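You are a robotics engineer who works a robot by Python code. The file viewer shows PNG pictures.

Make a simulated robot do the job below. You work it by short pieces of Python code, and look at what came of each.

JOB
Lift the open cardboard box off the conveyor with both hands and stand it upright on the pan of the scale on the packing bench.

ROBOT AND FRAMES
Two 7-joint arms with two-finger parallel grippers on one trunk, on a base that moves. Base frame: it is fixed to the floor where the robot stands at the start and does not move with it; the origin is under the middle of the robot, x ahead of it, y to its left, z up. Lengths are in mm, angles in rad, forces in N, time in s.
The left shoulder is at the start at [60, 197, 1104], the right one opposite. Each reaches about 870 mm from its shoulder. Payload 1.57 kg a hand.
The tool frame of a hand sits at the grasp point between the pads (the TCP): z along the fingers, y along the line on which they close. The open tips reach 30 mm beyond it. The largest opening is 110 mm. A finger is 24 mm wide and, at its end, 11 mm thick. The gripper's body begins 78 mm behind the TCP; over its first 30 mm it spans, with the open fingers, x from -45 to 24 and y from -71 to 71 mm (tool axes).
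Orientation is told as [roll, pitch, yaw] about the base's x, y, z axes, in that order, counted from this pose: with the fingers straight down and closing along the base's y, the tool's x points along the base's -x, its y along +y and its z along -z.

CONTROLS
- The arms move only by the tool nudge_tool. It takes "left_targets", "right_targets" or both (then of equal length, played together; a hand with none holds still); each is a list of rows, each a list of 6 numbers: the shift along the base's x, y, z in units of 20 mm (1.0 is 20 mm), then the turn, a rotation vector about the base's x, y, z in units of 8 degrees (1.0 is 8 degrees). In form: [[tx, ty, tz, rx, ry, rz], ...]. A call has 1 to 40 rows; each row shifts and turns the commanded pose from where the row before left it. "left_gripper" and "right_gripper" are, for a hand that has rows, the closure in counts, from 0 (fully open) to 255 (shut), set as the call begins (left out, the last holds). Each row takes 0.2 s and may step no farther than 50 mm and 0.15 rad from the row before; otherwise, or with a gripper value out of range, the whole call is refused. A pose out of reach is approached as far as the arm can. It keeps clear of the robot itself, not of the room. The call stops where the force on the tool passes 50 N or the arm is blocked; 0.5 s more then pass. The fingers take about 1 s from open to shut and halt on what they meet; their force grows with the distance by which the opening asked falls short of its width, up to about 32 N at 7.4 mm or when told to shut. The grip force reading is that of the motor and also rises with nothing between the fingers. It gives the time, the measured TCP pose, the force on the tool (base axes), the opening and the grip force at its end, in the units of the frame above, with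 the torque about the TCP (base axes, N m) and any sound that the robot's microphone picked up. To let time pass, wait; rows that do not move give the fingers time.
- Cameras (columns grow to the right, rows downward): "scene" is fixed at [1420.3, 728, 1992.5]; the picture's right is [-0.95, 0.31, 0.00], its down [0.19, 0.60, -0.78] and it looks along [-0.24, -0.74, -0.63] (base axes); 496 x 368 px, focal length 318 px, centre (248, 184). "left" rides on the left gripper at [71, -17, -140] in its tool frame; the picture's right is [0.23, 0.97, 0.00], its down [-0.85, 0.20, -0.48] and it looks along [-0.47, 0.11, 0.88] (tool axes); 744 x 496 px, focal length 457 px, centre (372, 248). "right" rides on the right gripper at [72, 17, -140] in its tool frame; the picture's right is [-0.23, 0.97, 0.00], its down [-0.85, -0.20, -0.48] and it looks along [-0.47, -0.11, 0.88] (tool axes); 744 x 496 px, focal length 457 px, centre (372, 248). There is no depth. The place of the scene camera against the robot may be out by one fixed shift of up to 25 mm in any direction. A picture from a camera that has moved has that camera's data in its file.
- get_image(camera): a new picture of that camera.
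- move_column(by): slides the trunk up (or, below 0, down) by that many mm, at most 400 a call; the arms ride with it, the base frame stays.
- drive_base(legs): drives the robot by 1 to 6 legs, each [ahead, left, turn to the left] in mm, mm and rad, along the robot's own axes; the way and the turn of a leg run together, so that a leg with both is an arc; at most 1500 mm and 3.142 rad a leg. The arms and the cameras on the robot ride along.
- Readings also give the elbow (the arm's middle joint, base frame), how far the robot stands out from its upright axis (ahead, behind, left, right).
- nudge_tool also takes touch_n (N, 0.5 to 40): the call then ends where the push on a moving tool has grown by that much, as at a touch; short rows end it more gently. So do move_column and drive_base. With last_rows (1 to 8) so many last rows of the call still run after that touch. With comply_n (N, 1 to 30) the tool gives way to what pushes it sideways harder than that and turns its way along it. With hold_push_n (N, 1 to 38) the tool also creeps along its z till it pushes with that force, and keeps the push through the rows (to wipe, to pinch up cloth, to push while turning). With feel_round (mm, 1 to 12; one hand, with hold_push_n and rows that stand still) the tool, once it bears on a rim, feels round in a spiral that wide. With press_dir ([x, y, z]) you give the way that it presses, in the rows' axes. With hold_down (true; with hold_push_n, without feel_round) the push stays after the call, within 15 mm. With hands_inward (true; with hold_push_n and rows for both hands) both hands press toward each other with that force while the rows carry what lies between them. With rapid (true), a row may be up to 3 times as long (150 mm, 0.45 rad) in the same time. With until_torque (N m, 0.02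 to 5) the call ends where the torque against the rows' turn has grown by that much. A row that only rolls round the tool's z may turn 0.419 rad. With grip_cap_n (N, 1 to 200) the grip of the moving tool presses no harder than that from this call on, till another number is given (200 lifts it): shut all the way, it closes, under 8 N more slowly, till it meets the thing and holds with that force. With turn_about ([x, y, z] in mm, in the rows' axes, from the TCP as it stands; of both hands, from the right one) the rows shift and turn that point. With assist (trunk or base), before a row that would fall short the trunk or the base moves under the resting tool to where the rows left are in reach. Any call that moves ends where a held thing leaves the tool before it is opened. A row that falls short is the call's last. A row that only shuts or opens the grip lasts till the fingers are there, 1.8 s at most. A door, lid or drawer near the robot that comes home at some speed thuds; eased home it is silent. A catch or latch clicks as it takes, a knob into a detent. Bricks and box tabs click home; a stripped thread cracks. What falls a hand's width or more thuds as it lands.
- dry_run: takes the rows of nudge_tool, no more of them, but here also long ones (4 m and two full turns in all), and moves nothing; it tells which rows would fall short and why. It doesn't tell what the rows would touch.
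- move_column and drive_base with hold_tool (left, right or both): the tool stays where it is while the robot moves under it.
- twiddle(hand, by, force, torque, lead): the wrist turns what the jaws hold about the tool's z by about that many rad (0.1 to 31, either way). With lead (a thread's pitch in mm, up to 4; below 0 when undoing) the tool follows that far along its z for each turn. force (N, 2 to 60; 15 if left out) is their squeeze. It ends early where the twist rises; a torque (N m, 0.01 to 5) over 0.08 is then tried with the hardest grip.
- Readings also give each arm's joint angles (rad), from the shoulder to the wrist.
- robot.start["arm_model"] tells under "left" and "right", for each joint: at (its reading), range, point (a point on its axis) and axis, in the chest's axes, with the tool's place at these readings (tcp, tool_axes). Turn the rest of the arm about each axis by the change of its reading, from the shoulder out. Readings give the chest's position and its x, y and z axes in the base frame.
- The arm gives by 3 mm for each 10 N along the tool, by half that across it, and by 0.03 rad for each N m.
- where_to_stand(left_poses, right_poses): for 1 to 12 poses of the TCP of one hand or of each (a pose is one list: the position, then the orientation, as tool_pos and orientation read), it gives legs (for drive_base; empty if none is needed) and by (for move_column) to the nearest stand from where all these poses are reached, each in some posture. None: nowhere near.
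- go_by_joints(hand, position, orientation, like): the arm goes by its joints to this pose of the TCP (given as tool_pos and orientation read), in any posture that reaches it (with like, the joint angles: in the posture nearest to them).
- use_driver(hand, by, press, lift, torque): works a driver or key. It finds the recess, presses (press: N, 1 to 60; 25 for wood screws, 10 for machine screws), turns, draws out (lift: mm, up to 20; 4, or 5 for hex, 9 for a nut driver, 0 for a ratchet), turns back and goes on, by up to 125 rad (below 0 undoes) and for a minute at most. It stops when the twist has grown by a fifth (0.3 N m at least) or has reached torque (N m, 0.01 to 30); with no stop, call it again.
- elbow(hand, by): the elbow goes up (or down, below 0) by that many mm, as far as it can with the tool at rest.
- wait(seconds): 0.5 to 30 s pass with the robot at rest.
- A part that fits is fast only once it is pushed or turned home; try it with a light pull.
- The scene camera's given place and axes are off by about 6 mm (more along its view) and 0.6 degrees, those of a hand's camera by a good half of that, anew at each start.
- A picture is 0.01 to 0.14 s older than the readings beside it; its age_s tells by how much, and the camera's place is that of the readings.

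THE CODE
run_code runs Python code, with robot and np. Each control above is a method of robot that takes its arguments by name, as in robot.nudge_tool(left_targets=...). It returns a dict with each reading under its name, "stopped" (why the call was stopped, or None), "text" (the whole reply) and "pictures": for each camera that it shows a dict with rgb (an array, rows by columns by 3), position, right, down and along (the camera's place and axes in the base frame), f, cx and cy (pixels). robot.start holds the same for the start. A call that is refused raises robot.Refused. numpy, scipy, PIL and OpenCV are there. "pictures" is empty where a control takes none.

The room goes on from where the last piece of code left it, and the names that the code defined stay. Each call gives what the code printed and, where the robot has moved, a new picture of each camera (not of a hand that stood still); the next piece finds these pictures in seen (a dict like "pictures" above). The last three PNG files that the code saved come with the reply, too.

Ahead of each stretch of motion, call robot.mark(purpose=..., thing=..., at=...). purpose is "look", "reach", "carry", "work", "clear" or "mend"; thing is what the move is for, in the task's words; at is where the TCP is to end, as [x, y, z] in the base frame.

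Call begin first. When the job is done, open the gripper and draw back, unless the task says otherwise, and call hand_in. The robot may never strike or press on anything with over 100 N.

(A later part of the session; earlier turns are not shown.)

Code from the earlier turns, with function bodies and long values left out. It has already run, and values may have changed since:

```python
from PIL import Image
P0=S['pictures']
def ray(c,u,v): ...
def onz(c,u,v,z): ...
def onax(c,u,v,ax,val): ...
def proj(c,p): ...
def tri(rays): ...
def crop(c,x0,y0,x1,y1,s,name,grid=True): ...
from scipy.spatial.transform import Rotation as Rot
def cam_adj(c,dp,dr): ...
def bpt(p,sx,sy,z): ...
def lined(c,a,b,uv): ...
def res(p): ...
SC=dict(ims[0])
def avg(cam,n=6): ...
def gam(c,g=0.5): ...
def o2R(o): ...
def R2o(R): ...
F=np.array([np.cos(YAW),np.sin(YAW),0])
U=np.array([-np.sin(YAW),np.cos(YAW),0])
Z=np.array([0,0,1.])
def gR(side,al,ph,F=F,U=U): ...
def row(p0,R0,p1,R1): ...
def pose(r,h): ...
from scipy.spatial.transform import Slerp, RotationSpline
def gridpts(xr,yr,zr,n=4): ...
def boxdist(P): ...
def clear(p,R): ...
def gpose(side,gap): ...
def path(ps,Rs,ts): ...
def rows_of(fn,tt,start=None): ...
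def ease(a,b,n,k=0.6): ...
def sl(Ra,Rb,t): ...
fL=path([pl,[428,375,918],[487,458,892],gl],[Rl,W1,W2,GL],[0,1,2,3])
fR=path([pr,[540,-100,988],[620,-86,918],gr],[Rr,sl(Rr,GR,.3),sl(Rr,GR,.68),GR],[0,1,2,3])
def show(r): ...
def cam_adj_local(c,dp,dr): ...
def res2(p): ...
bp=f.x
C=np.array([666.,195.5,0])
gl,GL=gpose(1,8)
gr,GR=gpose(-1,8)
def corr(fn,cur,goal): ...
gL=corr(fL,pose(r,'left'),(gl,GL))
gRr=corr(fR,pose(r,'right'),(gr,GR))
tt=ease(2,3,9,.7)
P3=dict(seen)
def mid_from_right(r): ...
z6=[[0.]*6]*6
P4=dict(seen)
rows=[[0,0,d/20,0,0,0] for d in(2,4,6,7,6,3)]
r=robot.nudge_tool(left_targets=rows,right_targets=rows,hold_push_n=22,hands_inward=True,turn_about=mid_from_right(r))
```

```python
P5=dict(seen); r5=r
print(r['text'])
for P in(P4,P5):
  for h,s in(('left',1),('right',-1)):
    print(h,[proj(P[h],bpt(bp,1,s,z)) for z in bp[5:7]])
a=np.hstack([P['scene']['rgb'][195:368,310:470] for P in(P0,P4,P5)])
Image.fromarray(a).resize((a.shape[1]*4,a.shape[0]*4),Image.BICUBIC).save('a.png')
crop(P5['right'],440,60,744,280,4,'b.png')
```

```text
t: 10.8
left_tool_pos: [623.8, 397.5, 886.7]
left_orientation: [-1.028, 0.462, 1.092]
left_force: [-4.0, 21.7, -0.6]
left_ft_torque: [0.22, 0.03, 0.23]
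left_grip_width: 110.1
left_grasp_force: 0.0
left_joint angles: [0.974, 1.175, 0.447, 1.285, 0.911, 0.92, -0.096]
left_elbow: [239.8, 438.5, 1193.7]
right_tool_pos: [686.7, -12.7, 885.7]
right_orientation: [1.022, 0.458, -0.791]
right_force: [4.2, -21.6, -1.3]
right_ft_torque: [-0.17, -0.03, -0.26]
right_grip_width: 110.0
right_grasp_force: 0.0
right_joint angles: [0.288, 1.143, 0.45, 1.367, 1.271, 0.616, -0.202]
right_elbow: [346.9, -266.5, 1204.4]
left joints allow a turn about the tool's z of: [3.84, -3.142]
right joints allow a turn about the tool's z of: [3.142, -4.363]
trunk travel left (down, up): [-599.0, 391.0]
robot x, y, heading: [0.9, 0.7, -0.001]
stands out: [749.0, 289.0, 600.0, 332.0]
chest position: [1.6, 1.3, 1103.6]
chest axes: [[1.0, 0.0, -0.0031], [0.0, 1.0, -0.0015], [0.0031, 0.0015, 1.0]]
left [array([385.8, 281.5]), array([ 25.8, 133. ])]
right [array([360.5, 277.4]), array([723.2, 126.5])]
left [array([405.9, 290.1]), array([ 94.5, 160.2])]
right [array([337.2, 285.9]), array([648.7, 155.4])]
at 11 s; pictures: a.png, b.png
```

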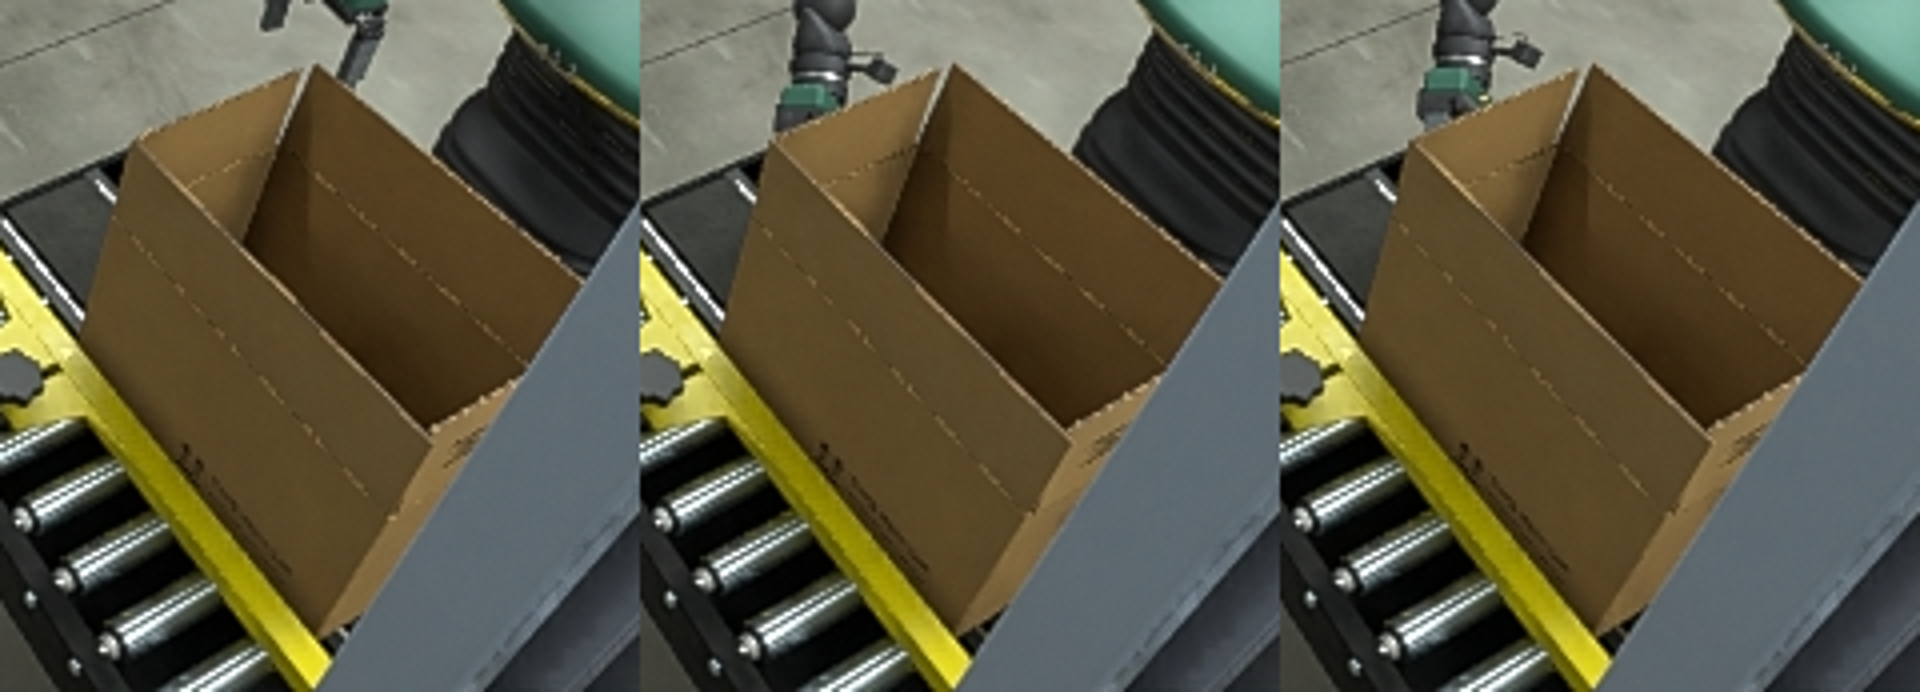

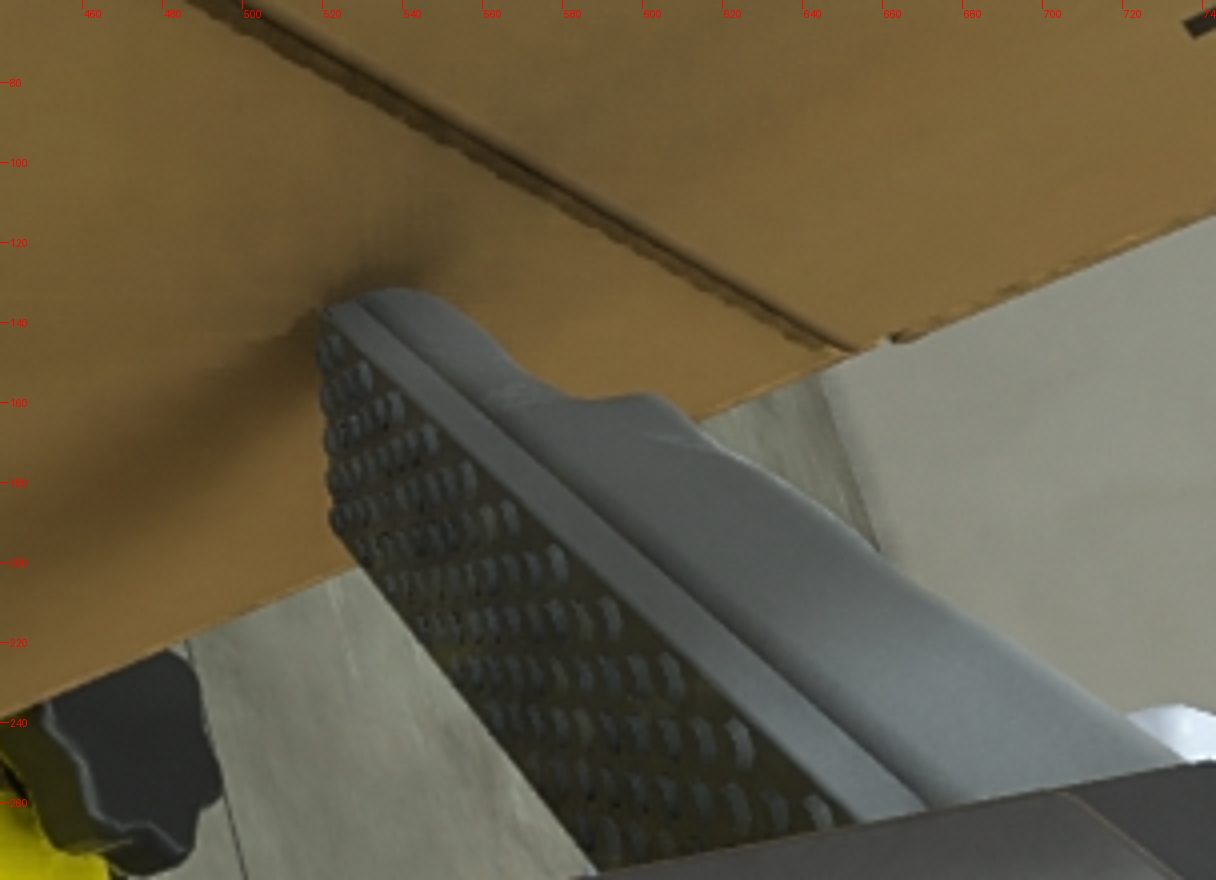

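```python
r=robot.wait(seconds=0.5); show(r); print({k:v for k,v in r.items() if 'mean' in k})
robot.mark(purpose='mend',thing='open cardboard box',at=[623.8,397.5,890.7])
r=robot.move_column(by=4); show(r); print({k:v for k,v in r.items() if 'mean' in k})
```

```text
stopped None t 11.3
left [623.6, 397.5, 886.8] [-1.028, 0.461, 1.09] F [-2.9, 22.9, -0.4] T [0.15, 0.03, 0.22] w 110.1 q [0.974, 1.175, 0.447, 1.285, 0.911, 0.92, -0.098] elb [239.8, 438.5, 1193.7]
right [686.2, -12.8, 886.0] [1.022, 0.458, -0.791] F [3.5, -20.6, -0.6] T [-0.2, -0.03, -0.24] w 110.0 q [0.29, 1.143, 0.45, 1.368, 1.271, 0.616, -0.204] elb [348.1, -269.5, 1204.6]
[0.9, 0.7, -0.001] [-599.0, 391.0] [749.0, 289.0, 600.0, 332.0]
{'left_mean force': [-3.19, 22.16, 0.03], 'right_mean force': [3.69, -21.6, -0.37]}
stopped None t 12.1
left [624.2, 397.7, 891.4] [-1.029, 0.46, 1.089] F [-3.3, 21.9, 1.0] T [0.17, 0.04, 0.2] w 110.1 q [0.976, 1.175, 0.447, 1.285, 0.911, 0.922, -0.098] elb [239.7, 436.7, 1200.5]
right [686.6, -13.2, 891.9] [1.025, 0.457, -0.788] F [3.0, -21.9, 1.0] T [-0.15, -0.03, -0.23] w 110.0 q [0.288, 1.14, 0.449, 1.368, 1.274, 0.62, -0.202] elb [346.1, -265.5, 1210.2]
[0.9, 0.7, -0.001] [-603.0, 387.0] [748.0, 289.0, 600.0, 332.0]
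{}
at 12 s; pictures: scene, right, left
```

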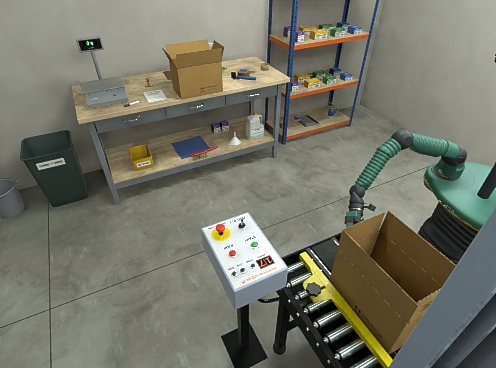

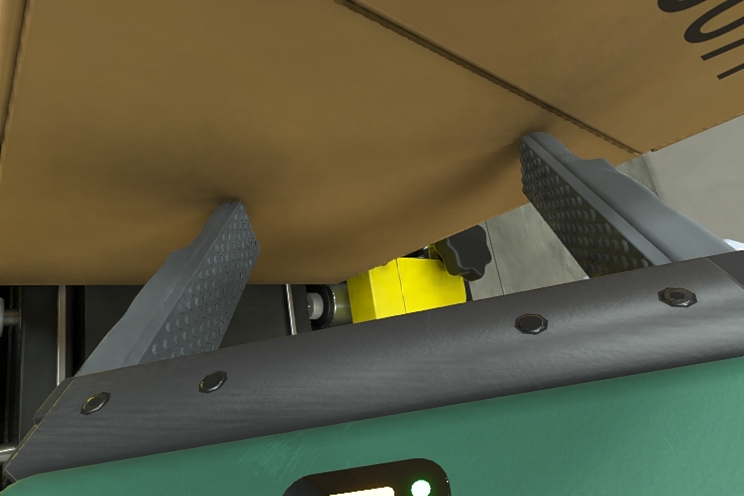

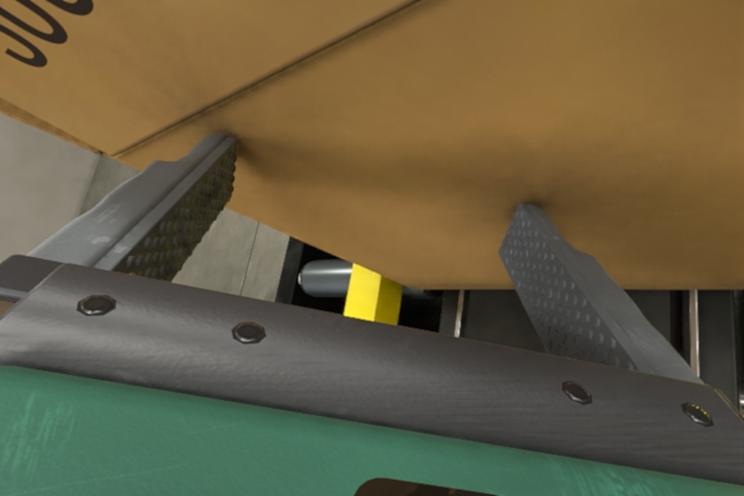

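```python
P6=dict(seen); r6=r
print(r6['chest position'],r5['chest position'])
r=robot.wait(seconds=0.5); show(r); print({k:v for k,v in r.items() if 'mean' in k},r['chest position'])
for P in(P5,P6):
  for h,s in(('left',1),('right',-1)):
    print(h,[proj(P[h],bpt(bp,1,s,z)) for z in bp[5:7]])
a=np.hstack([P['right']['rgb'][0:170,560:744] for P in(P3,P4)])
Image.fromarray(a).resize((a.shape[1]*4,a.shape[0]*4),Image.BICUBIC).save('a.png')
a=np.hstack([P['right']['rgb'][0:290,0:100] for P in(P3,P4,P5,P6)])
Image.fromarray(a).resize((a.shape[1]*4,a.shape[0]*4),Image.BICUBIC).save('b.png')
```

```text
[4.3, 2.6, 1106.8] [1.6, 1.3, 1103.6]
stopped None t 12.6
left [623.6, 396.6, 890.8] [-1.029, 0.463, 1.089] F [-3.4, 20.8, 0.7] T [0.16, 0.0, 0.23] w 110.1 q [0.974, 1.176, 0.447, 1.281, 0.909, 0.923, -0.094] elb [241.7, 436.1, 1197.2]
right [686.6, -13.2, 891.9] [1.025, 0.457, -0.788] F [4.0, -20.5, 0.5] T [-0.18, -0.04, -0.23] w 110.0 q [0.288, 1.14, 0.447, 1.368, 1.272, 0.62, -0.202] elb [346.1, -265.5, 1210.2]
[0.9, 0.7, -0.001] [-603.0, 387.0] [748.0, 289.0, 600.0, 332.0]
{'left_mean force': [-4.05, 21.35, 0.09], 'right_mean force': [3.58, -20.87, 0.71]} [4.3, 2.6, 1106.6]
left [array([405.9, 290.1]), array([ 94.5, 160.2])]
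right [array([337.2, 285.9]), array([648.7, 155.4])]
left [array([408.5, 291.9]), array([104.5, 165.6])]
right [array([337.3, 287.5]), array([643.9, 160.1])]
at 13 s; pictures: scene, a.png, b.png
```

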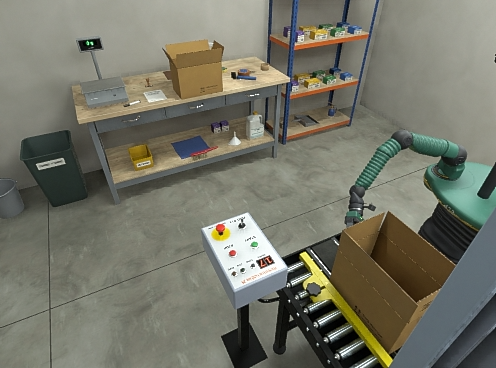

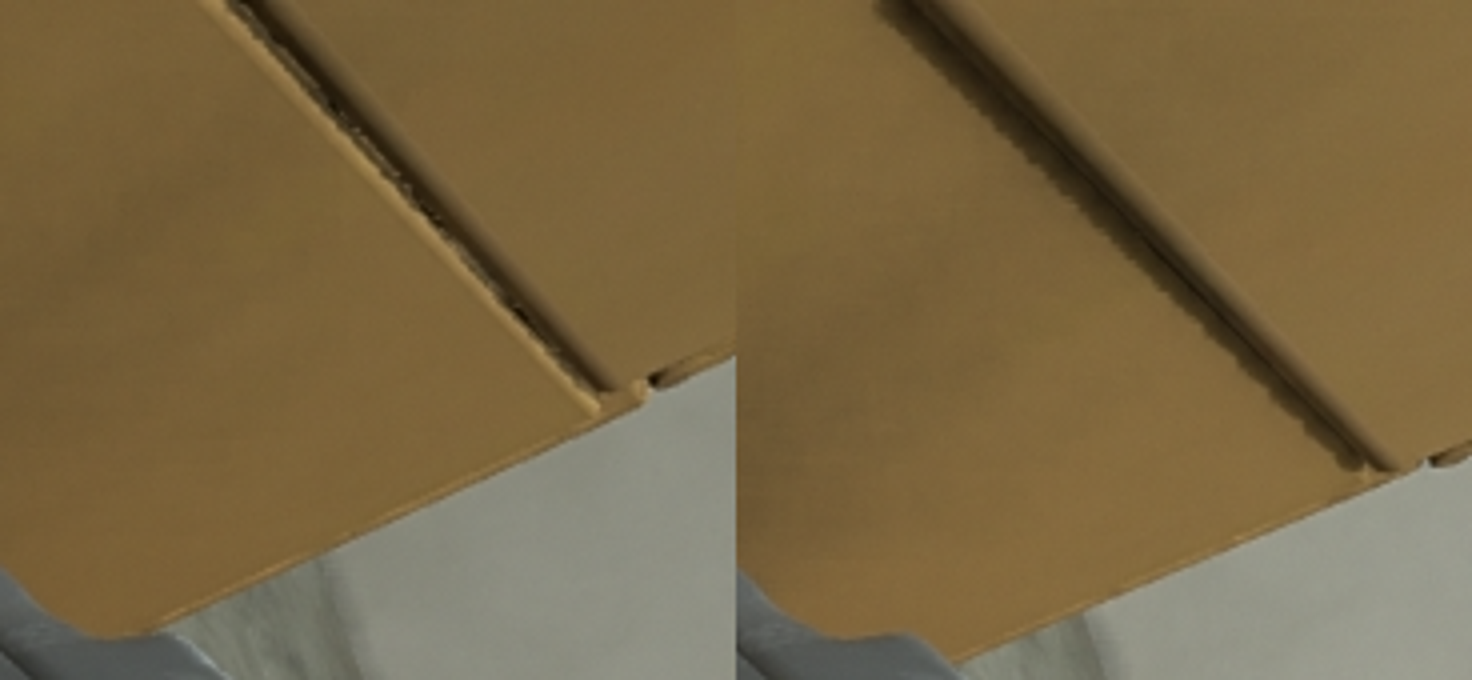

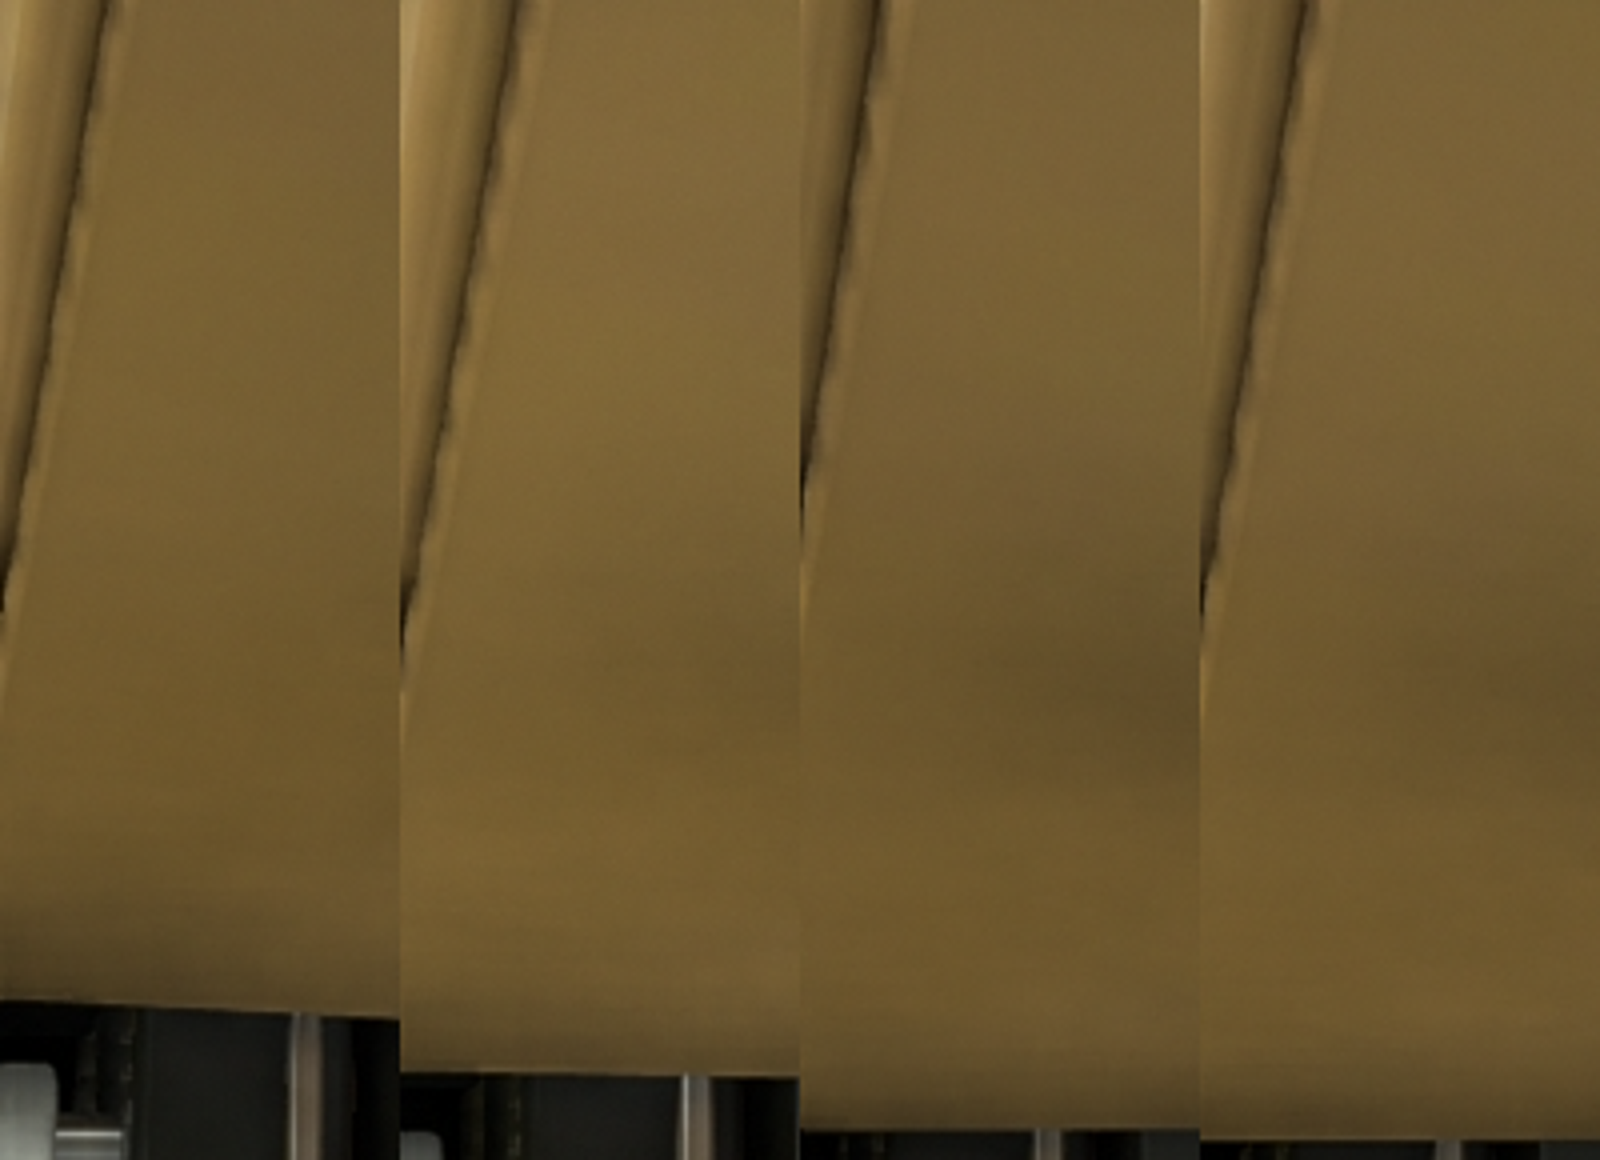

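```python
def HPw(w):
    h=w/2
    return np.vstack([gridpts((-12,12),(h,h+13),(-10,30)),gridpts((-12,12),(-h-13,-h),(-10,30)),gridpts((-14,14),(h,h+25),(-78,-10)),gridpts((-14,14),(-h-25,-h),(-78,-10)),gridpts((-45,24),(-75,75),(-108,-78),9),gridpts((-45,40),(-72,72),(-145,-108),9),gridpts((52,92),(-40,40),(-170,-130),7),gridpts((-45,45),(-45,45),(-290,-145))])
def walldist(P):
    q=np.c_[(P-C)@F,(P-C)@U,P[:,2]-883]
    out=1e9
    for c,hh in[((0,177,0),(117,2,181)),((0,-177,0),(117,2,181)),((115,0,0),(2,179,181)),((-115,0,0),(2,179,181))]:
        d=np.abs(q-c)-hh
        out=min(out,(np.linalg.norm(np.maximum(d,0),axis=1)+np.minimum(d.max(1),0)).min())
    return out
ph=np.radians(28); tz=-np.cos(ph)*Z+np.sin(ph)*F; RP=np.c_[np.cross(U,tz),U,tz]
def pinch(side): return C+side*177*U+Z*1028
fs={}
for h,s,G in(('left',1,GL),('right',-1,GR)):
    p=pose(r,h)[0]-s*U*4.5
    B=lambda f_,u_,z_:C+F*f_+s*U*u_+Z*z_
    fs[h]=path([p,B(-14,236,912),B(-28,252,1010),B(-42,228,1100),B(-43,177,1109)],[G,sl(G,RP,.08),sl(G,RP,.5),sl(G,RP,.9),RP],[0,.6,1.8,3,3.8])
    print(h,[round(walldist(fs[h](t)[0]+HPw(110 if t<1.2 else 56)@fs[h](t)[1].T)) for t in np.linspace(0,3.8,39)])
    print(walldist(pinch(s)+HPw(56)@RP.T))
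tt=ease(0,3.8,18,.3)
a,b=rows_of(fs['left'],tt),rows_of(fs['right'],tt)
print(np.linalg.norm(np.array(a)[:,3:],axis=1).max(),np.linalg.norm(np.array(b)[:,3:],axis=1).max())
print(robot.dry_run(left_targets=a+[row(*fs['left'](3.8),pinch(1),RP)],right_targets=b+[row(*fs['right'](3.8),pinch(-1),RP)])['text'])
```

```text
left [-2, -2, 3, 8, 12, 16, 19, 21, 23, 23, 22, 21, 30, 29, 28, 27, 26, 25, 24, 23, 23, 22, 21, 20, 19, 17, 16, 14, 12, 11, 11, 12, 13, 13, 14, 15, 19, 24, 29]
21.60259473613496
right [0, 1, 5, 10, 14, 17, 19, 21, 22, 22, 21, 20, 29, 28, 28, 27, 26, 25, 24, 23, 23, 22, 21, 20, 19, 18, 16, 14, 12, 11, 11, 12, 13, 13, 14, 15, 19, 24, 29]
21.60259473613496
1.162599233371698 1.1625992333716988
every row is in reach
at 13 s; pictures: scene
```

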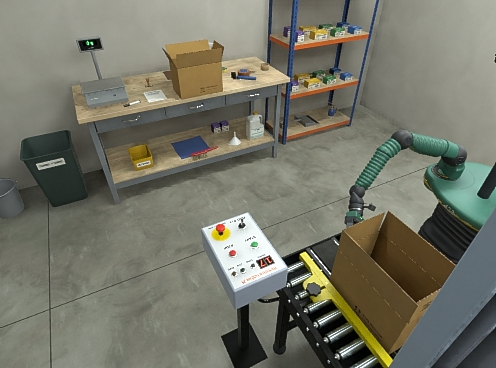

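```python
for h,s,G in(('left',1,GL),('right',-1,GR)):
    p=pose(r,h)[0]-s*U*4.5
    B=lambda f_,u_,z_:C+F*f_+s*U*u_+Z*z_
    fs[h]=path([p,B(-14,238,908),B(-28,258,1010),B(-42,235,1105),B(-44,177,1111)],[G,sl(G,RP,.08),sl(G,RP,.5),sl(G,RP,.9),RP],[0,.6,1.8,3,3.8])
    print(h,[round(walldist(fs[h](t)[0]+HPw(110 if t<1.2 else 56)@fs[h](t)[1].T)) for t in np.linspace(0,3.8,39)])
tt=ease(0,3.8,21,.3)
robot.mark(purpose='mend',thing='open cardboard box',at=[float(v) for v in pinch(1)])
r=robot.nudge_tool(left_targets=rows_of(fs['left'],tt),right_targets=rows_of(fs['right'],tt),left_gripper=128,right_gripper=128)
show(r);print(fs['left'](3.8)[0],fs['right'](3.8)[0],R2o(RP)*1000)
```

```text
left [-2, -2, 3, 9, 14, 18, 21, 24, 25, 26, 25, 25, 34, 34, 33, 32, 32, 31, 30, 30, 29, 29, 28, 27, 27, 25, 24, 22, 21, 19, 19, 18, 18, 18, 18, 18, 20, 24, 30]
right [0, 1, 6, 11, 15, 19, 21, 23, 25, 25, 25, 24, 33, 33, 32, 32, 31, 31, 30, 30, 29, 29, 28, 28, 27, 26, 24, 22, 21, 19, 19, 18, 18, 18, 18, 18, 20, 24, 30]
stopped None t 17.8
left [598.5, 357.6, 1112.2] [-0.005, -0.487, 0.147] F [-0.7, -0.4, -0.3] T [-0.04, 0.01, 0.02] w 55.0 q [0.476, 0.358, 0.195, 1.52, 0.017, 0.787, -0.175] elb [188.8, 256.0, 1385.2]
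right [646.8, 21.8, 1110.9] [0.002, -0.486, 0.148] F [-0.1, 0.0, -0.3] T [0.0, 0.01, 0.0] w 55.0 q [-0.506, 0.588, -0.175, 1.164, -0.016, 0.92, 0.244] elb [236.5, -105.2, 1346.2]
[0.9, 0.7, -0.001] [-603.0, 387.0] [675.0, 290.0, 411.0, 287.0]
[ 596.4  364.1 1111. ] [ 648.6   13.9 1111. ] [  -0.  -488.7  148. ]
at 18 s; pictures: scene, right, left
```

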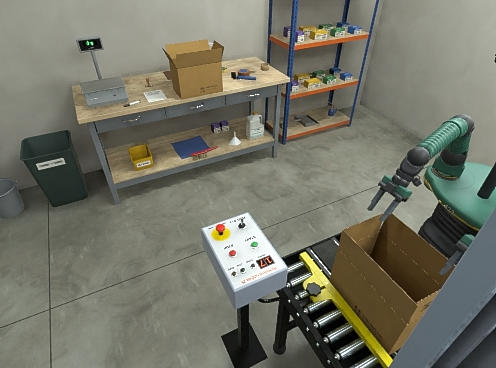

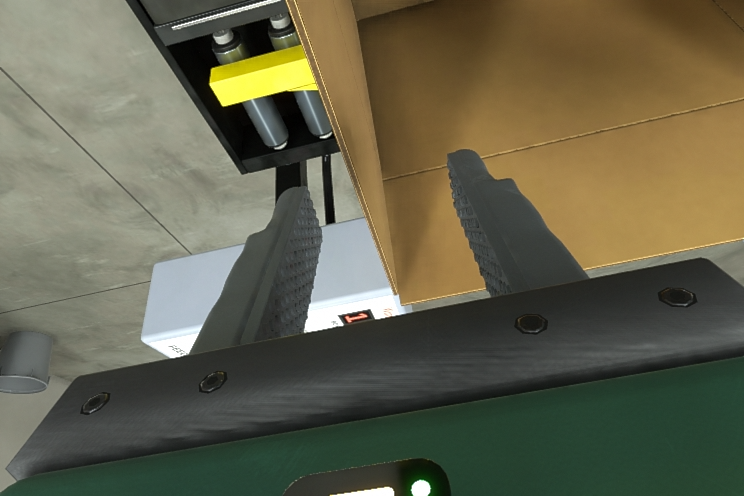

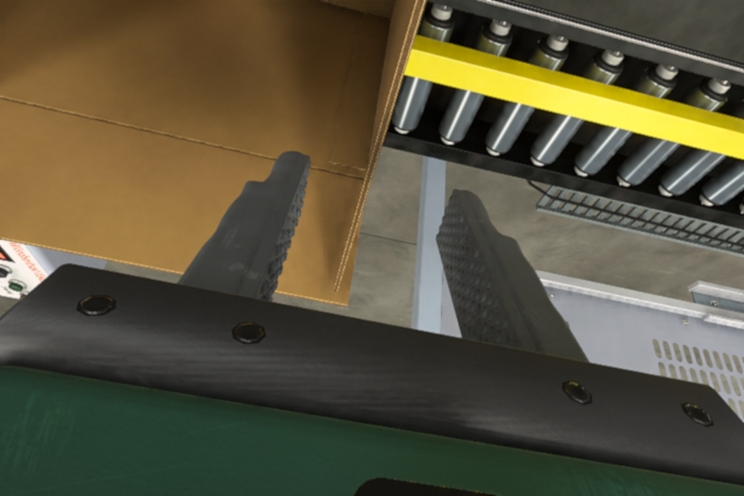

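```python
P7=dict(seen); r7=r
def HC(P,h): return cam_adj_local(P[h],*( (bp[14:17],bp[17:20]) if h=='right' else (bp[20:23],bp[23:26])))
def loc(p): return np.array([(p-C)@F,(p-C)@U,p[2]])
for h,uvs in(('right',[(290,0),(340,140),(394,292),(402,305),(743,239)]),('left',[(421,0),(378,148),(337,290),(348,305),(0,239)])):
    for uv in uvs: print(h,uv,loc(onz(P7[h],*uv,1064)),loc(onz(HC(P7,h),*uv,1064)))
print(loc(onz(HC(P7,'right'),384,180,944)),loc(onz(HC(P7,'right'),743,99,944)),loc(onz(HC(P7,'left'),0,96,944)),loc(onz(HC(P7,'left'),360,178,944)))
print(loc(onz(HC(P7,'right'),358,20,708)),loc(onz(HC(P7,'left'),388,18,708)))
crop(P7['right'],250,0,500,330,3,'a.png');crop(P7['left'],250,0,500,330,3,'b.png')
```

```text
right (290, 0) [-108.1 -175.3 1064. ] [-105.4 -179.4 1064. ]
right (340, 140) [ -52.  -175.2 1064. ] [ -47.6 -179.4 1064. ]
right (394, 292) [  78.7 -175.1 1064. ] [  87.6 -179.6 1064. ]
right (402, 305) [  98.5 -172.9 1064. ] [ 108.1 -177.4 1064. ]
right (743, 239) [  97.2   39.2 1064. ] [ 108.6   42.7 1064. ]
left (421, 0) [-101.3  168.  1064. ] [ -98.6  165.3 1064. ]
left (378, 148) [ -39.7  168.  1064. ] [ -36.4  165.4 1064. ]
left (337, 290) [  86.6  168.2 1064. ] [  91.3  165.9 1064. ]
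left (348, 305) [ 104.3  178.1 1064. ] [ 109.2  175.9 1064. ]
left (0, 239) [ 105.8  -42.8 1064. ] [ 113.2  -48.8 1064. ]
[ 113.4 -175.6  944. ] [113.4 108.8 944. ] [ 114.8 -114.5  944. ] [114.9 169.2 944. ]
[ 107.  -173.8  708. ] [108.8 168.4 708. ]
at 18 s; pictures: a.png, b.png
```

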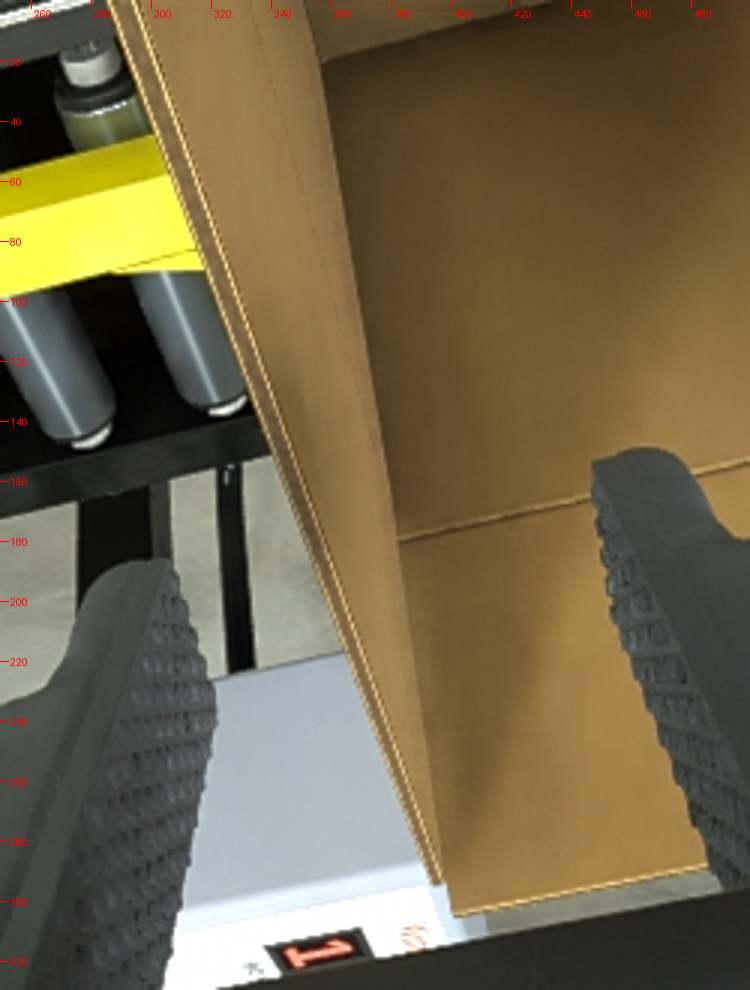

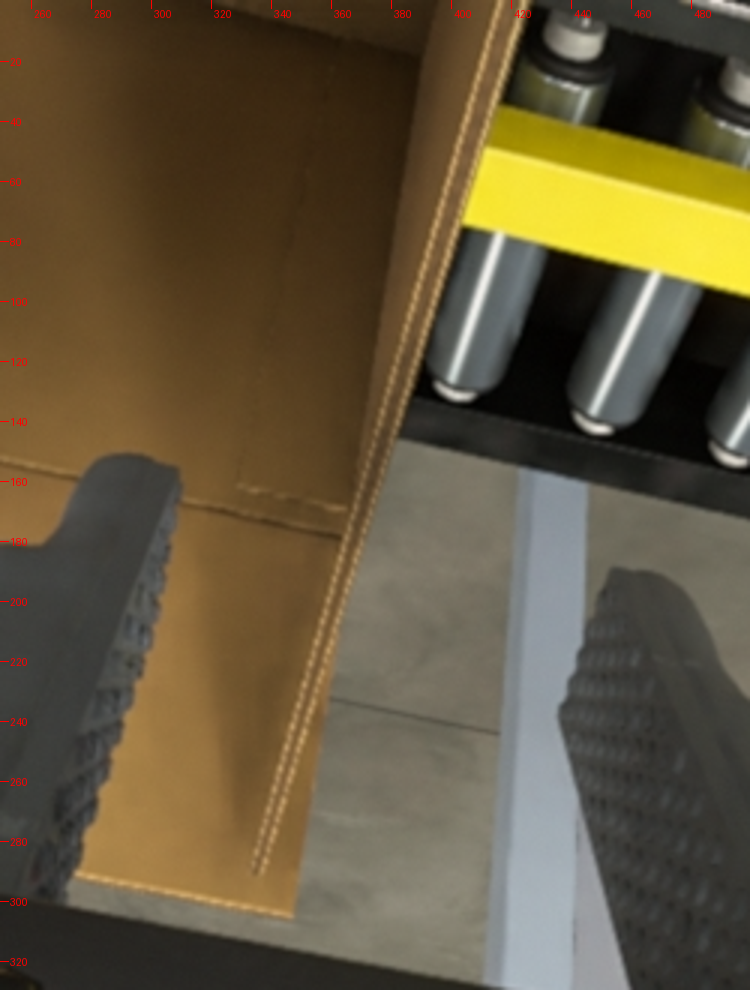

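```python
goal={'left':C+173*U+Z*1024,'right':C-177*U+Z*1024}
def lin(p0,R0,p1,R1):
    s=Slerp([0,1],Rot.from_matrix([R0,R1]))
    return lambda t:(np.array(p0)+(np.array(p1)-p0)*t,s(min(max(t,0),1)).as_matrix())
tt=ease(0,1,6,.8)
robot.mark(purpose='reach',thing='open cardboard box',at=[float(v) for v in goal['left']])
r=robot.nudge_tool(left_targets=rows_of(lin(*pose(r,'left'),goal['left'],RP),tt),right_targets=rows_of(lin(*pose(r,'right'),goal['right'],RP),tt))
show(r);print(loc(pose(r,'left')[0]),loc(pose(r,'right')[0]))
ok=r['stopped'] is None and all(np.linalg.norm(r[h+'_force'])<4 and np.linalg.norm(pose(r,h)[0]-goal[h])<6 for h in goal)
if ok:
    r=robot.nudge_tool(left_targets=[[0]*6],right_targets=[[0]*6],left_gripper=255,right_gripper=255)
    show(r);print(r['left_grasp_force'],r['right_grasp_force'])
```

```text
stopped None t 19.6
left [639.5, 364.6, 1023.7] [0.004, -0.485, 0.15] F [-0.3, 0.2, -0.6] T [-0.03, 0.03, -0.02] w 55.0 q [0.417, 0.569, 0.157, 1.482, -0.028, 0.613, -0.136] elb [240.9, 272.0, 1350.8]
right [690.6, 22.1, 1024.4] [-0.003, -0.487, 0.151] F [-0.6, 0.5, -0.2] T [-0.03, -0.02, -0.02] w 55.0 q [-0.452, 0.801, -0.155, 1.08, 0.003, 0.787, 0.22] elb [282.4, -92.1, 1297.3]
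[1.0, 0.7, -0.001] [-603.0, 387.0] [721.0, 289.0, 417.0, 285.0]
[  -1.3  171.2 1023.7] [  -1.2 -175.1 1024.4]
stopped None t 20.6
left [639.4, 367.0, 1023.5] [0.013, -0.492, 0.147] F [-0.2, 6.1, 0.0] T [0.38, 0.08, -0.09] w 3.2 q [0.421, 0.565, 0.154, 1.489, -0.031, 0.6, -0.138] elb [241.3, 274.2, 1353.0]
right [691.5, 18.7, 1023.4] [-0.021, -0.486, 0.156] F [0.8, -4.6, 0.6] T [-0.29, -0.09, -0.01] w 3.1 q [-0.456, 0.803, -0.162, 1.075, -0.003, 0.794, 0.222] elb [284.0, -94.1, 1301.1]
[0.9, 0.7, -0.001] [-603.0, 387.0] [717.0, 289.0, 420.0, 285.0]
32.2 31.7
at 21 s; pictures: scene, right, left
```

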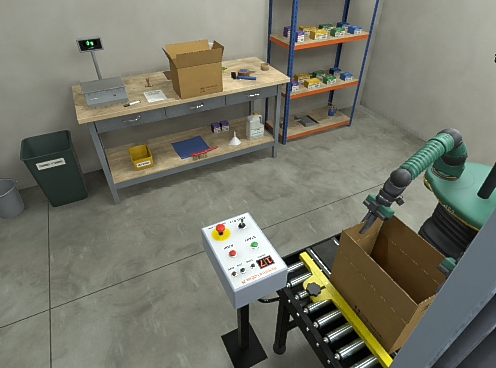

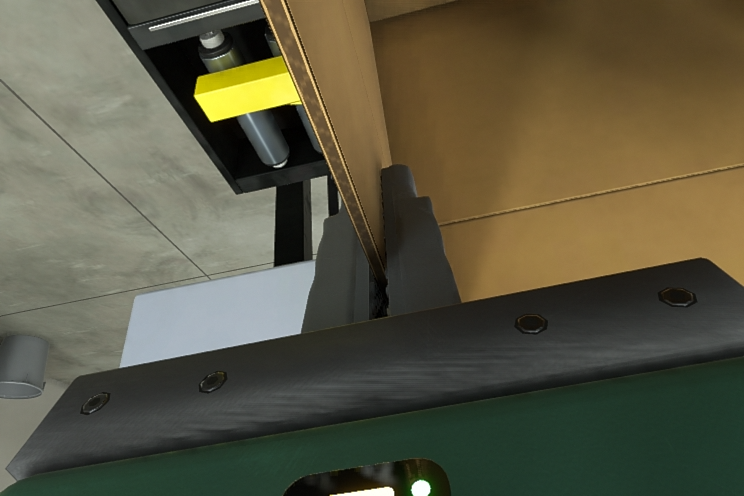

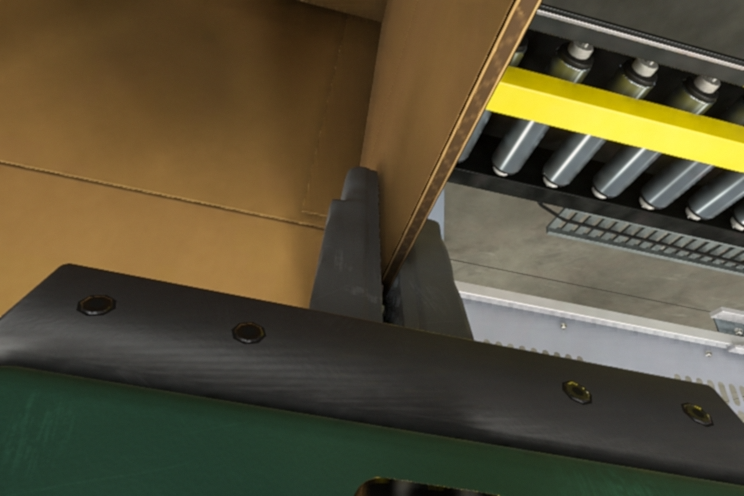

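```python
P8=dict(seen); r8=r
robot.mark(purpose='carry',thing='open cardboard box',at=[1947.,-2000.,1312.])
w=np.diff(ease(0,1,6,.9))
r=robot.nudge_tool(left_targets=[list((Z*50+U*3)*k/20)+[0,0,0] for k in w],right_targets=[list((Z*50-U*3)*k/20)+[0,0,0] for k in w])
show(r)
```

```text
stopped None t 22.2
left [640.6, 370.0, 1072.9] [0.002, -0.488, 0.145] F [-0.4, 1.5, -2.0] T [0.05, -0.02, -0.05] w 2.8 q [0.431, 0.522, 0.166, 1.396, -0.016, 0.742, -0.152] elb [228.9, 268.8, 1358.9]
right [692.2, 17.9, 1074.2] [-0.012, -0.486, 0.151] F [0.3, -0.6, -1.0] T [-0.12, 0.01, 0.01] w 3.1 q [-0.443, 0.773, -0.154, 0.963, 0.002, 0.934, 0.208] elb [279.7, -100.0, 1305.2]
[0.9, 0.7, -0.001] [-603.0, 387.0] [717.0, 289.0, 422.0, 285.0]
at 22 s; pictures: scene, right, left
```

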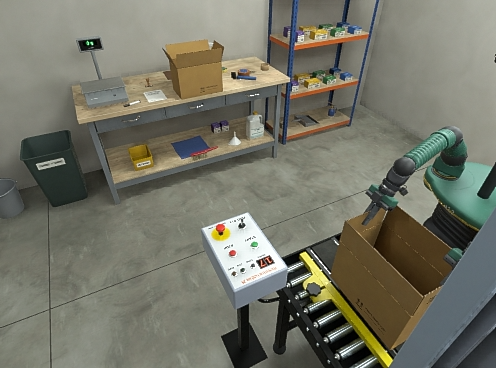

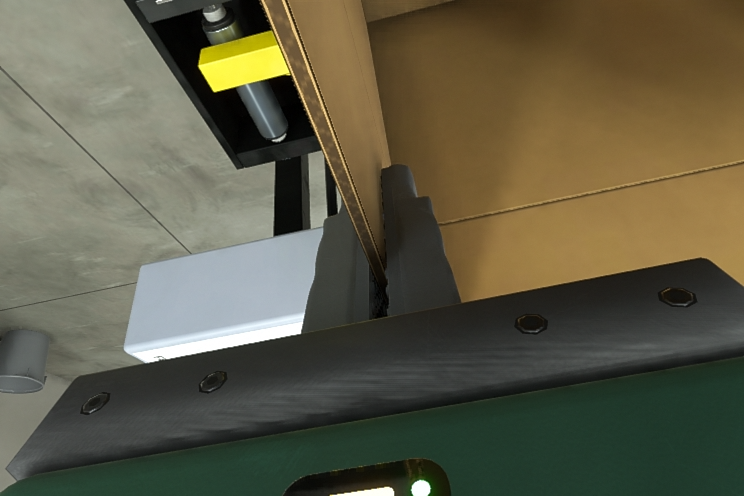

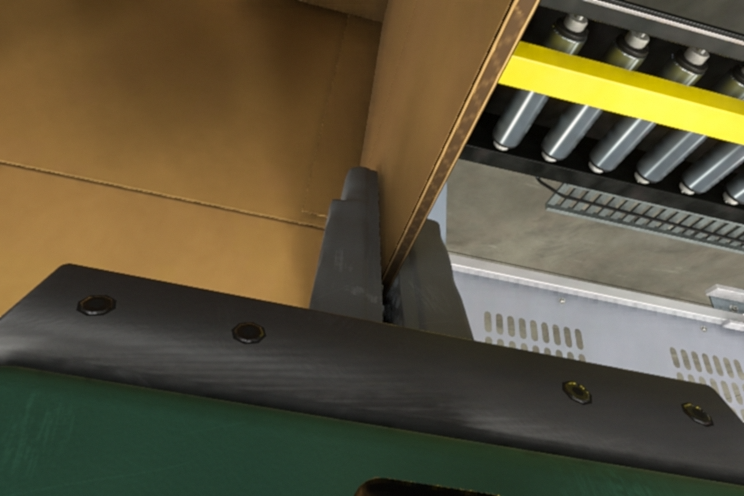

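```python
P9=dict(seen); r9=r
def Rz2(a): return np.array([[np.cos(a),-np.sin(a)],[np.sin(a),np.cos(a)]])
def leg(a,b):
    th=b[2]-a[2]; d=Rz2(-(a[2]+th/2))@(np.array(b[:2])-a[:2])
    k=1 if abs(th)<1e-6 else (th/2)/np.sin(th/2)
    return [float(d[0]*k),float(d[1]*k),float(th)]
def along(a,l,s):
    th=l[2]*s;k=1 if abs(th)<1e-6 else np.sin(th/2)/(th/2)
    return np.r_[np.array(a[:2])+Rz2(a[2]+th/2)@np.array(l[:2])*s*k,a[2]+th]
def cam_at(c,b,dz):
    R=Rot.from_euler('z',b[2]).as_matrix();d=dict(c);d['position']=R@c['position']+[b[0],b[1],dz]
    for k in('right','down','along'): d[k]=R@c[k]
    return d
CS=cam_adj(SC,bp[8:11],bp[11:14])
panuv=[(82,92.5),(124.5,85.5),(119.5,75.5),(79.5,81.7)]
pan=[onz(CS,u+.5,v+.5,990) for u,v in panuv];print(pan)
print('other box',onz(CS,181.5,98.5,900),onz(CS,222.5,91.5,900),onz(CS,173.5,89,900))
ws=[np.array(w) for w in([.9,.7,-.001],[45,-460,0.],[300,-920,-.4],[1050,-1060,-.68],[1370,-1150,-.87],[1640,-1320,-1.574])]
for a,b in zip(ws,ws[1:]):
    l=leg(a,b);print('leg',np.round(l,2))
    for s in(.25,.5,.75,1):
        q=along(a,l,s);print('   ',q,'corner',round(np.linalg.norm(q[:2]-[403,-278])),'box',q[:2]+Rz2(q[2])@[666,194])
for b in ws[3:5]: print([proj(cam_at(P9['right'],b,330),p) for p in pan+[np.array([1792,-2165,1290])]])
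```

```text
[array([ 1907.9, -1895.9,   990. ]), array([ 1593.2, -1934.9,   990. ]), array([ 1628.5, -2178.4,   990. ]), array([ 1943.7, -2138.4,   990. ])]
other box [ 1179.9 -1757.2   900. ] [  829.8 -1786.8   900. ] [ 1214.8 -1973.2   900. ]
leg [  44.3 -460.7    0. ]
    [  11.9 -114.5   -0. ] corner 424 box [678.  79.]
    [  22.9 -229.7   -0. ] corner 383 box [689. -36.]
    [  33.9 -344.8   -0. ] corner 375 box [ 700. -151.]
    [  45. -460.    0.] corner 402 box [ 711. -266.]
leg [ 343.6 -402.9   -0.4]
    [ 125.7 -564.8   -0.1] corner 399 box [ 807.8 -438.3]
    [ 195.6 -677.2   -0.2] corner 450 box [ 886.8 -619.4]
    [ 253.9 -796.    -0.3] corner 539 box [ 947.4 -807.5]
    [ 300.  -920.    -0.4] corner 650 box [  989.  -1000.7]
leg [717.6 266.4  -0.3]
    [ 490.7 -935.2   -0.5] corner 663 box [ 1172.4 -1063.9]
    [ 679.9 -963.7   -0.5] corner 740 box [ 1350.9 -1139.7]
    [  866.6 -1005.4    -0.6] corner 863 box [ 1523.7 -1227.9]
    [ 1050.  -1060.     -0.7] corner 1015 box [ 1689.8 -1327.9]
leg [292.  159.8  -0.2]
    [ 1131.5 -1076.8    -0.7] corner 1081 box [ 1757.9 -1374.8]
    [ 1212.1 -1097.4    -0.8] corner 1152 box [ 1823.7 -1424.8]
    [ 1291.7 -1121.8    -0.8] corner 1225 box [ 1887.  -1477.9]
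    [ 1370.  -1150.     -0.9] corner 1302 box [ 1947.7 -1533.9]
leg [257.3 199.7  -0.7]
    [ 1447.7 -1173.9    -1. ] corner 1376 box [ 1949.3 -1653. ]
    [ 1520.1 -1211.     -1.2] corner 1455 box [ 1930.1 -1770.6]
    [ 1584.9 -1260.2    -1.4] corner 1537 box [ 1890.5 -1882.9]
    [ 1640.  -1320.     -1.6] corner 1617 box [ 1831.9 -1986.6]
[array([292.7, 219.3]), array([ 92.7, 139.1]), array([ 53.8, 230.9]), array([230.6, 280.7]), array([119.4, 425.6])]
[array([281.1,  82.6]), array([-40.7, -44.5]), array([-11.9, 138.3]), array([230.7, 200.2]), array([ 71., 373.])]
at 22 s; pictures: none, as the robot has not moved
```

```python
robot.mark(purpose='carry',thing='open cardboard box',at=[1943.,-2010.,1312.])
r=robot.move_column(by=330); show(r)
if r['stopped'] is None:
    ws[3]=np.array([1050,-1040,-.65])
    r=robot.drive_base(legs=[leg(a,b) for a,b in zip(ws[:3],ws[1:4])]); show(r)
```

```text
stopped None t 26.7
left [641.5, 369.1, 1402.9] [0.002, -0.488, 0.145] F [-0.4, 0.2, -0.8] T [0.09, -0.02, -0.07] w 2.8 q [0.438, 0.52, 0.176, 1.398, -0.024, 0.742, -0.147] elb [231.0, 268.4, 1689.7]
right [693.1, 18.0, 1403.5] [-0.01, -0.486, 0.151] F [-0.1, -0.5, -0.8] T [-0.06, 0.05, -0.02] w 3.1 q [-0.433, 0.77, -0.136, 0.969, -0.01, 0.93, 0.213] elb [279.2, -99.3, 1639.3]
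[0.9, 0.7, -0.001] [-933.0, 57.0] [718.0, 289.0, 423.0, 284.0]
stopped None t 36.5
left [1770.5, -1128.1, 1403.3] [0.004, -0.49, -0.489] F [0.6, 0.5, -2.2] T [0.03, -0.1, -0.12] w 2.8 q [0.44, 0.52, 0.176, 1.398, -0.023, 0.742, -0.148] elb [1380.4, -964.7, 1688.9]
right [1602.9, -1442.1, 1404.4] [-0.011, -0.485, -0.484] F [-0.7, -1.6, -1.3] T [-0.05, 0.02, 0.05] w 3.1 q [-0.435, 0.768, -0.138, 0.969, -0.012, 0.932, 0.213] elb [1200.4, -1292.8, 1636.5]
[1032.2, -1044.1, -0.638] [-933.0, 57.0] [718.0, 331.0, 423.0, 308.0]
at 37 s; pictures: scene, right, left
```

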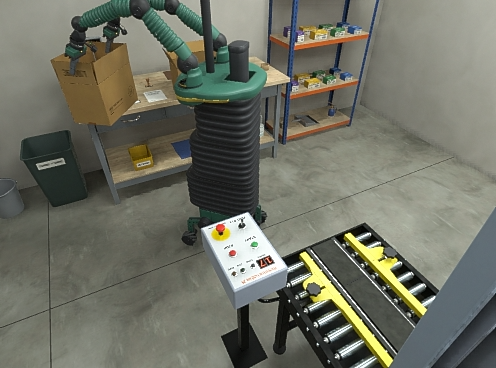

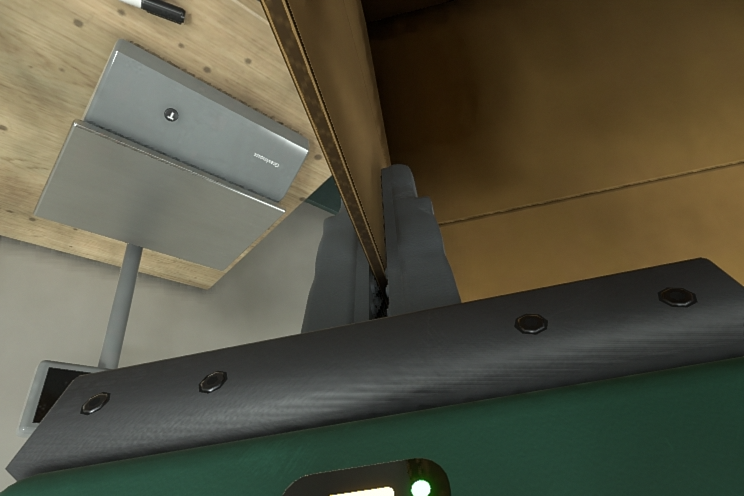

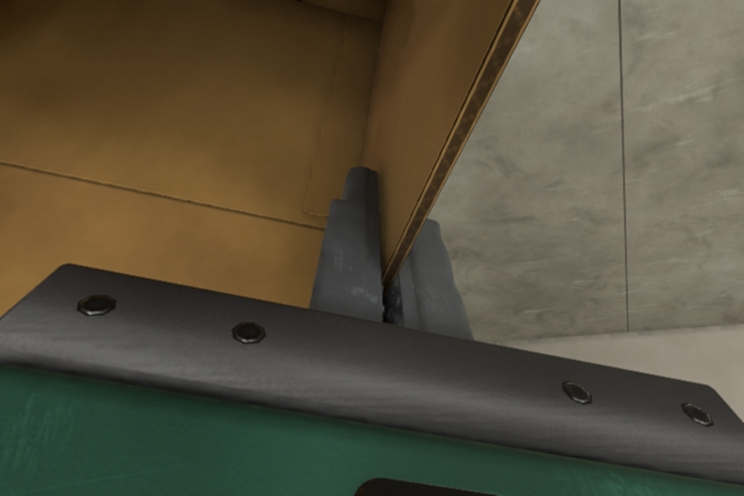

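```python
PA=dict(seen); rA=r
PA['right']=avg('right',4);PA['scene']=avg('scene',6)
crop(PA['right'],0,20,340,310,4,'a.png');crop(PA['right'],0,220,200,460,5,'b.png');crop(PA['scene'],40,10,150,135,9,'c.png')
```

```text
at 37 s; pictures: a.png, b.png, c.png
```

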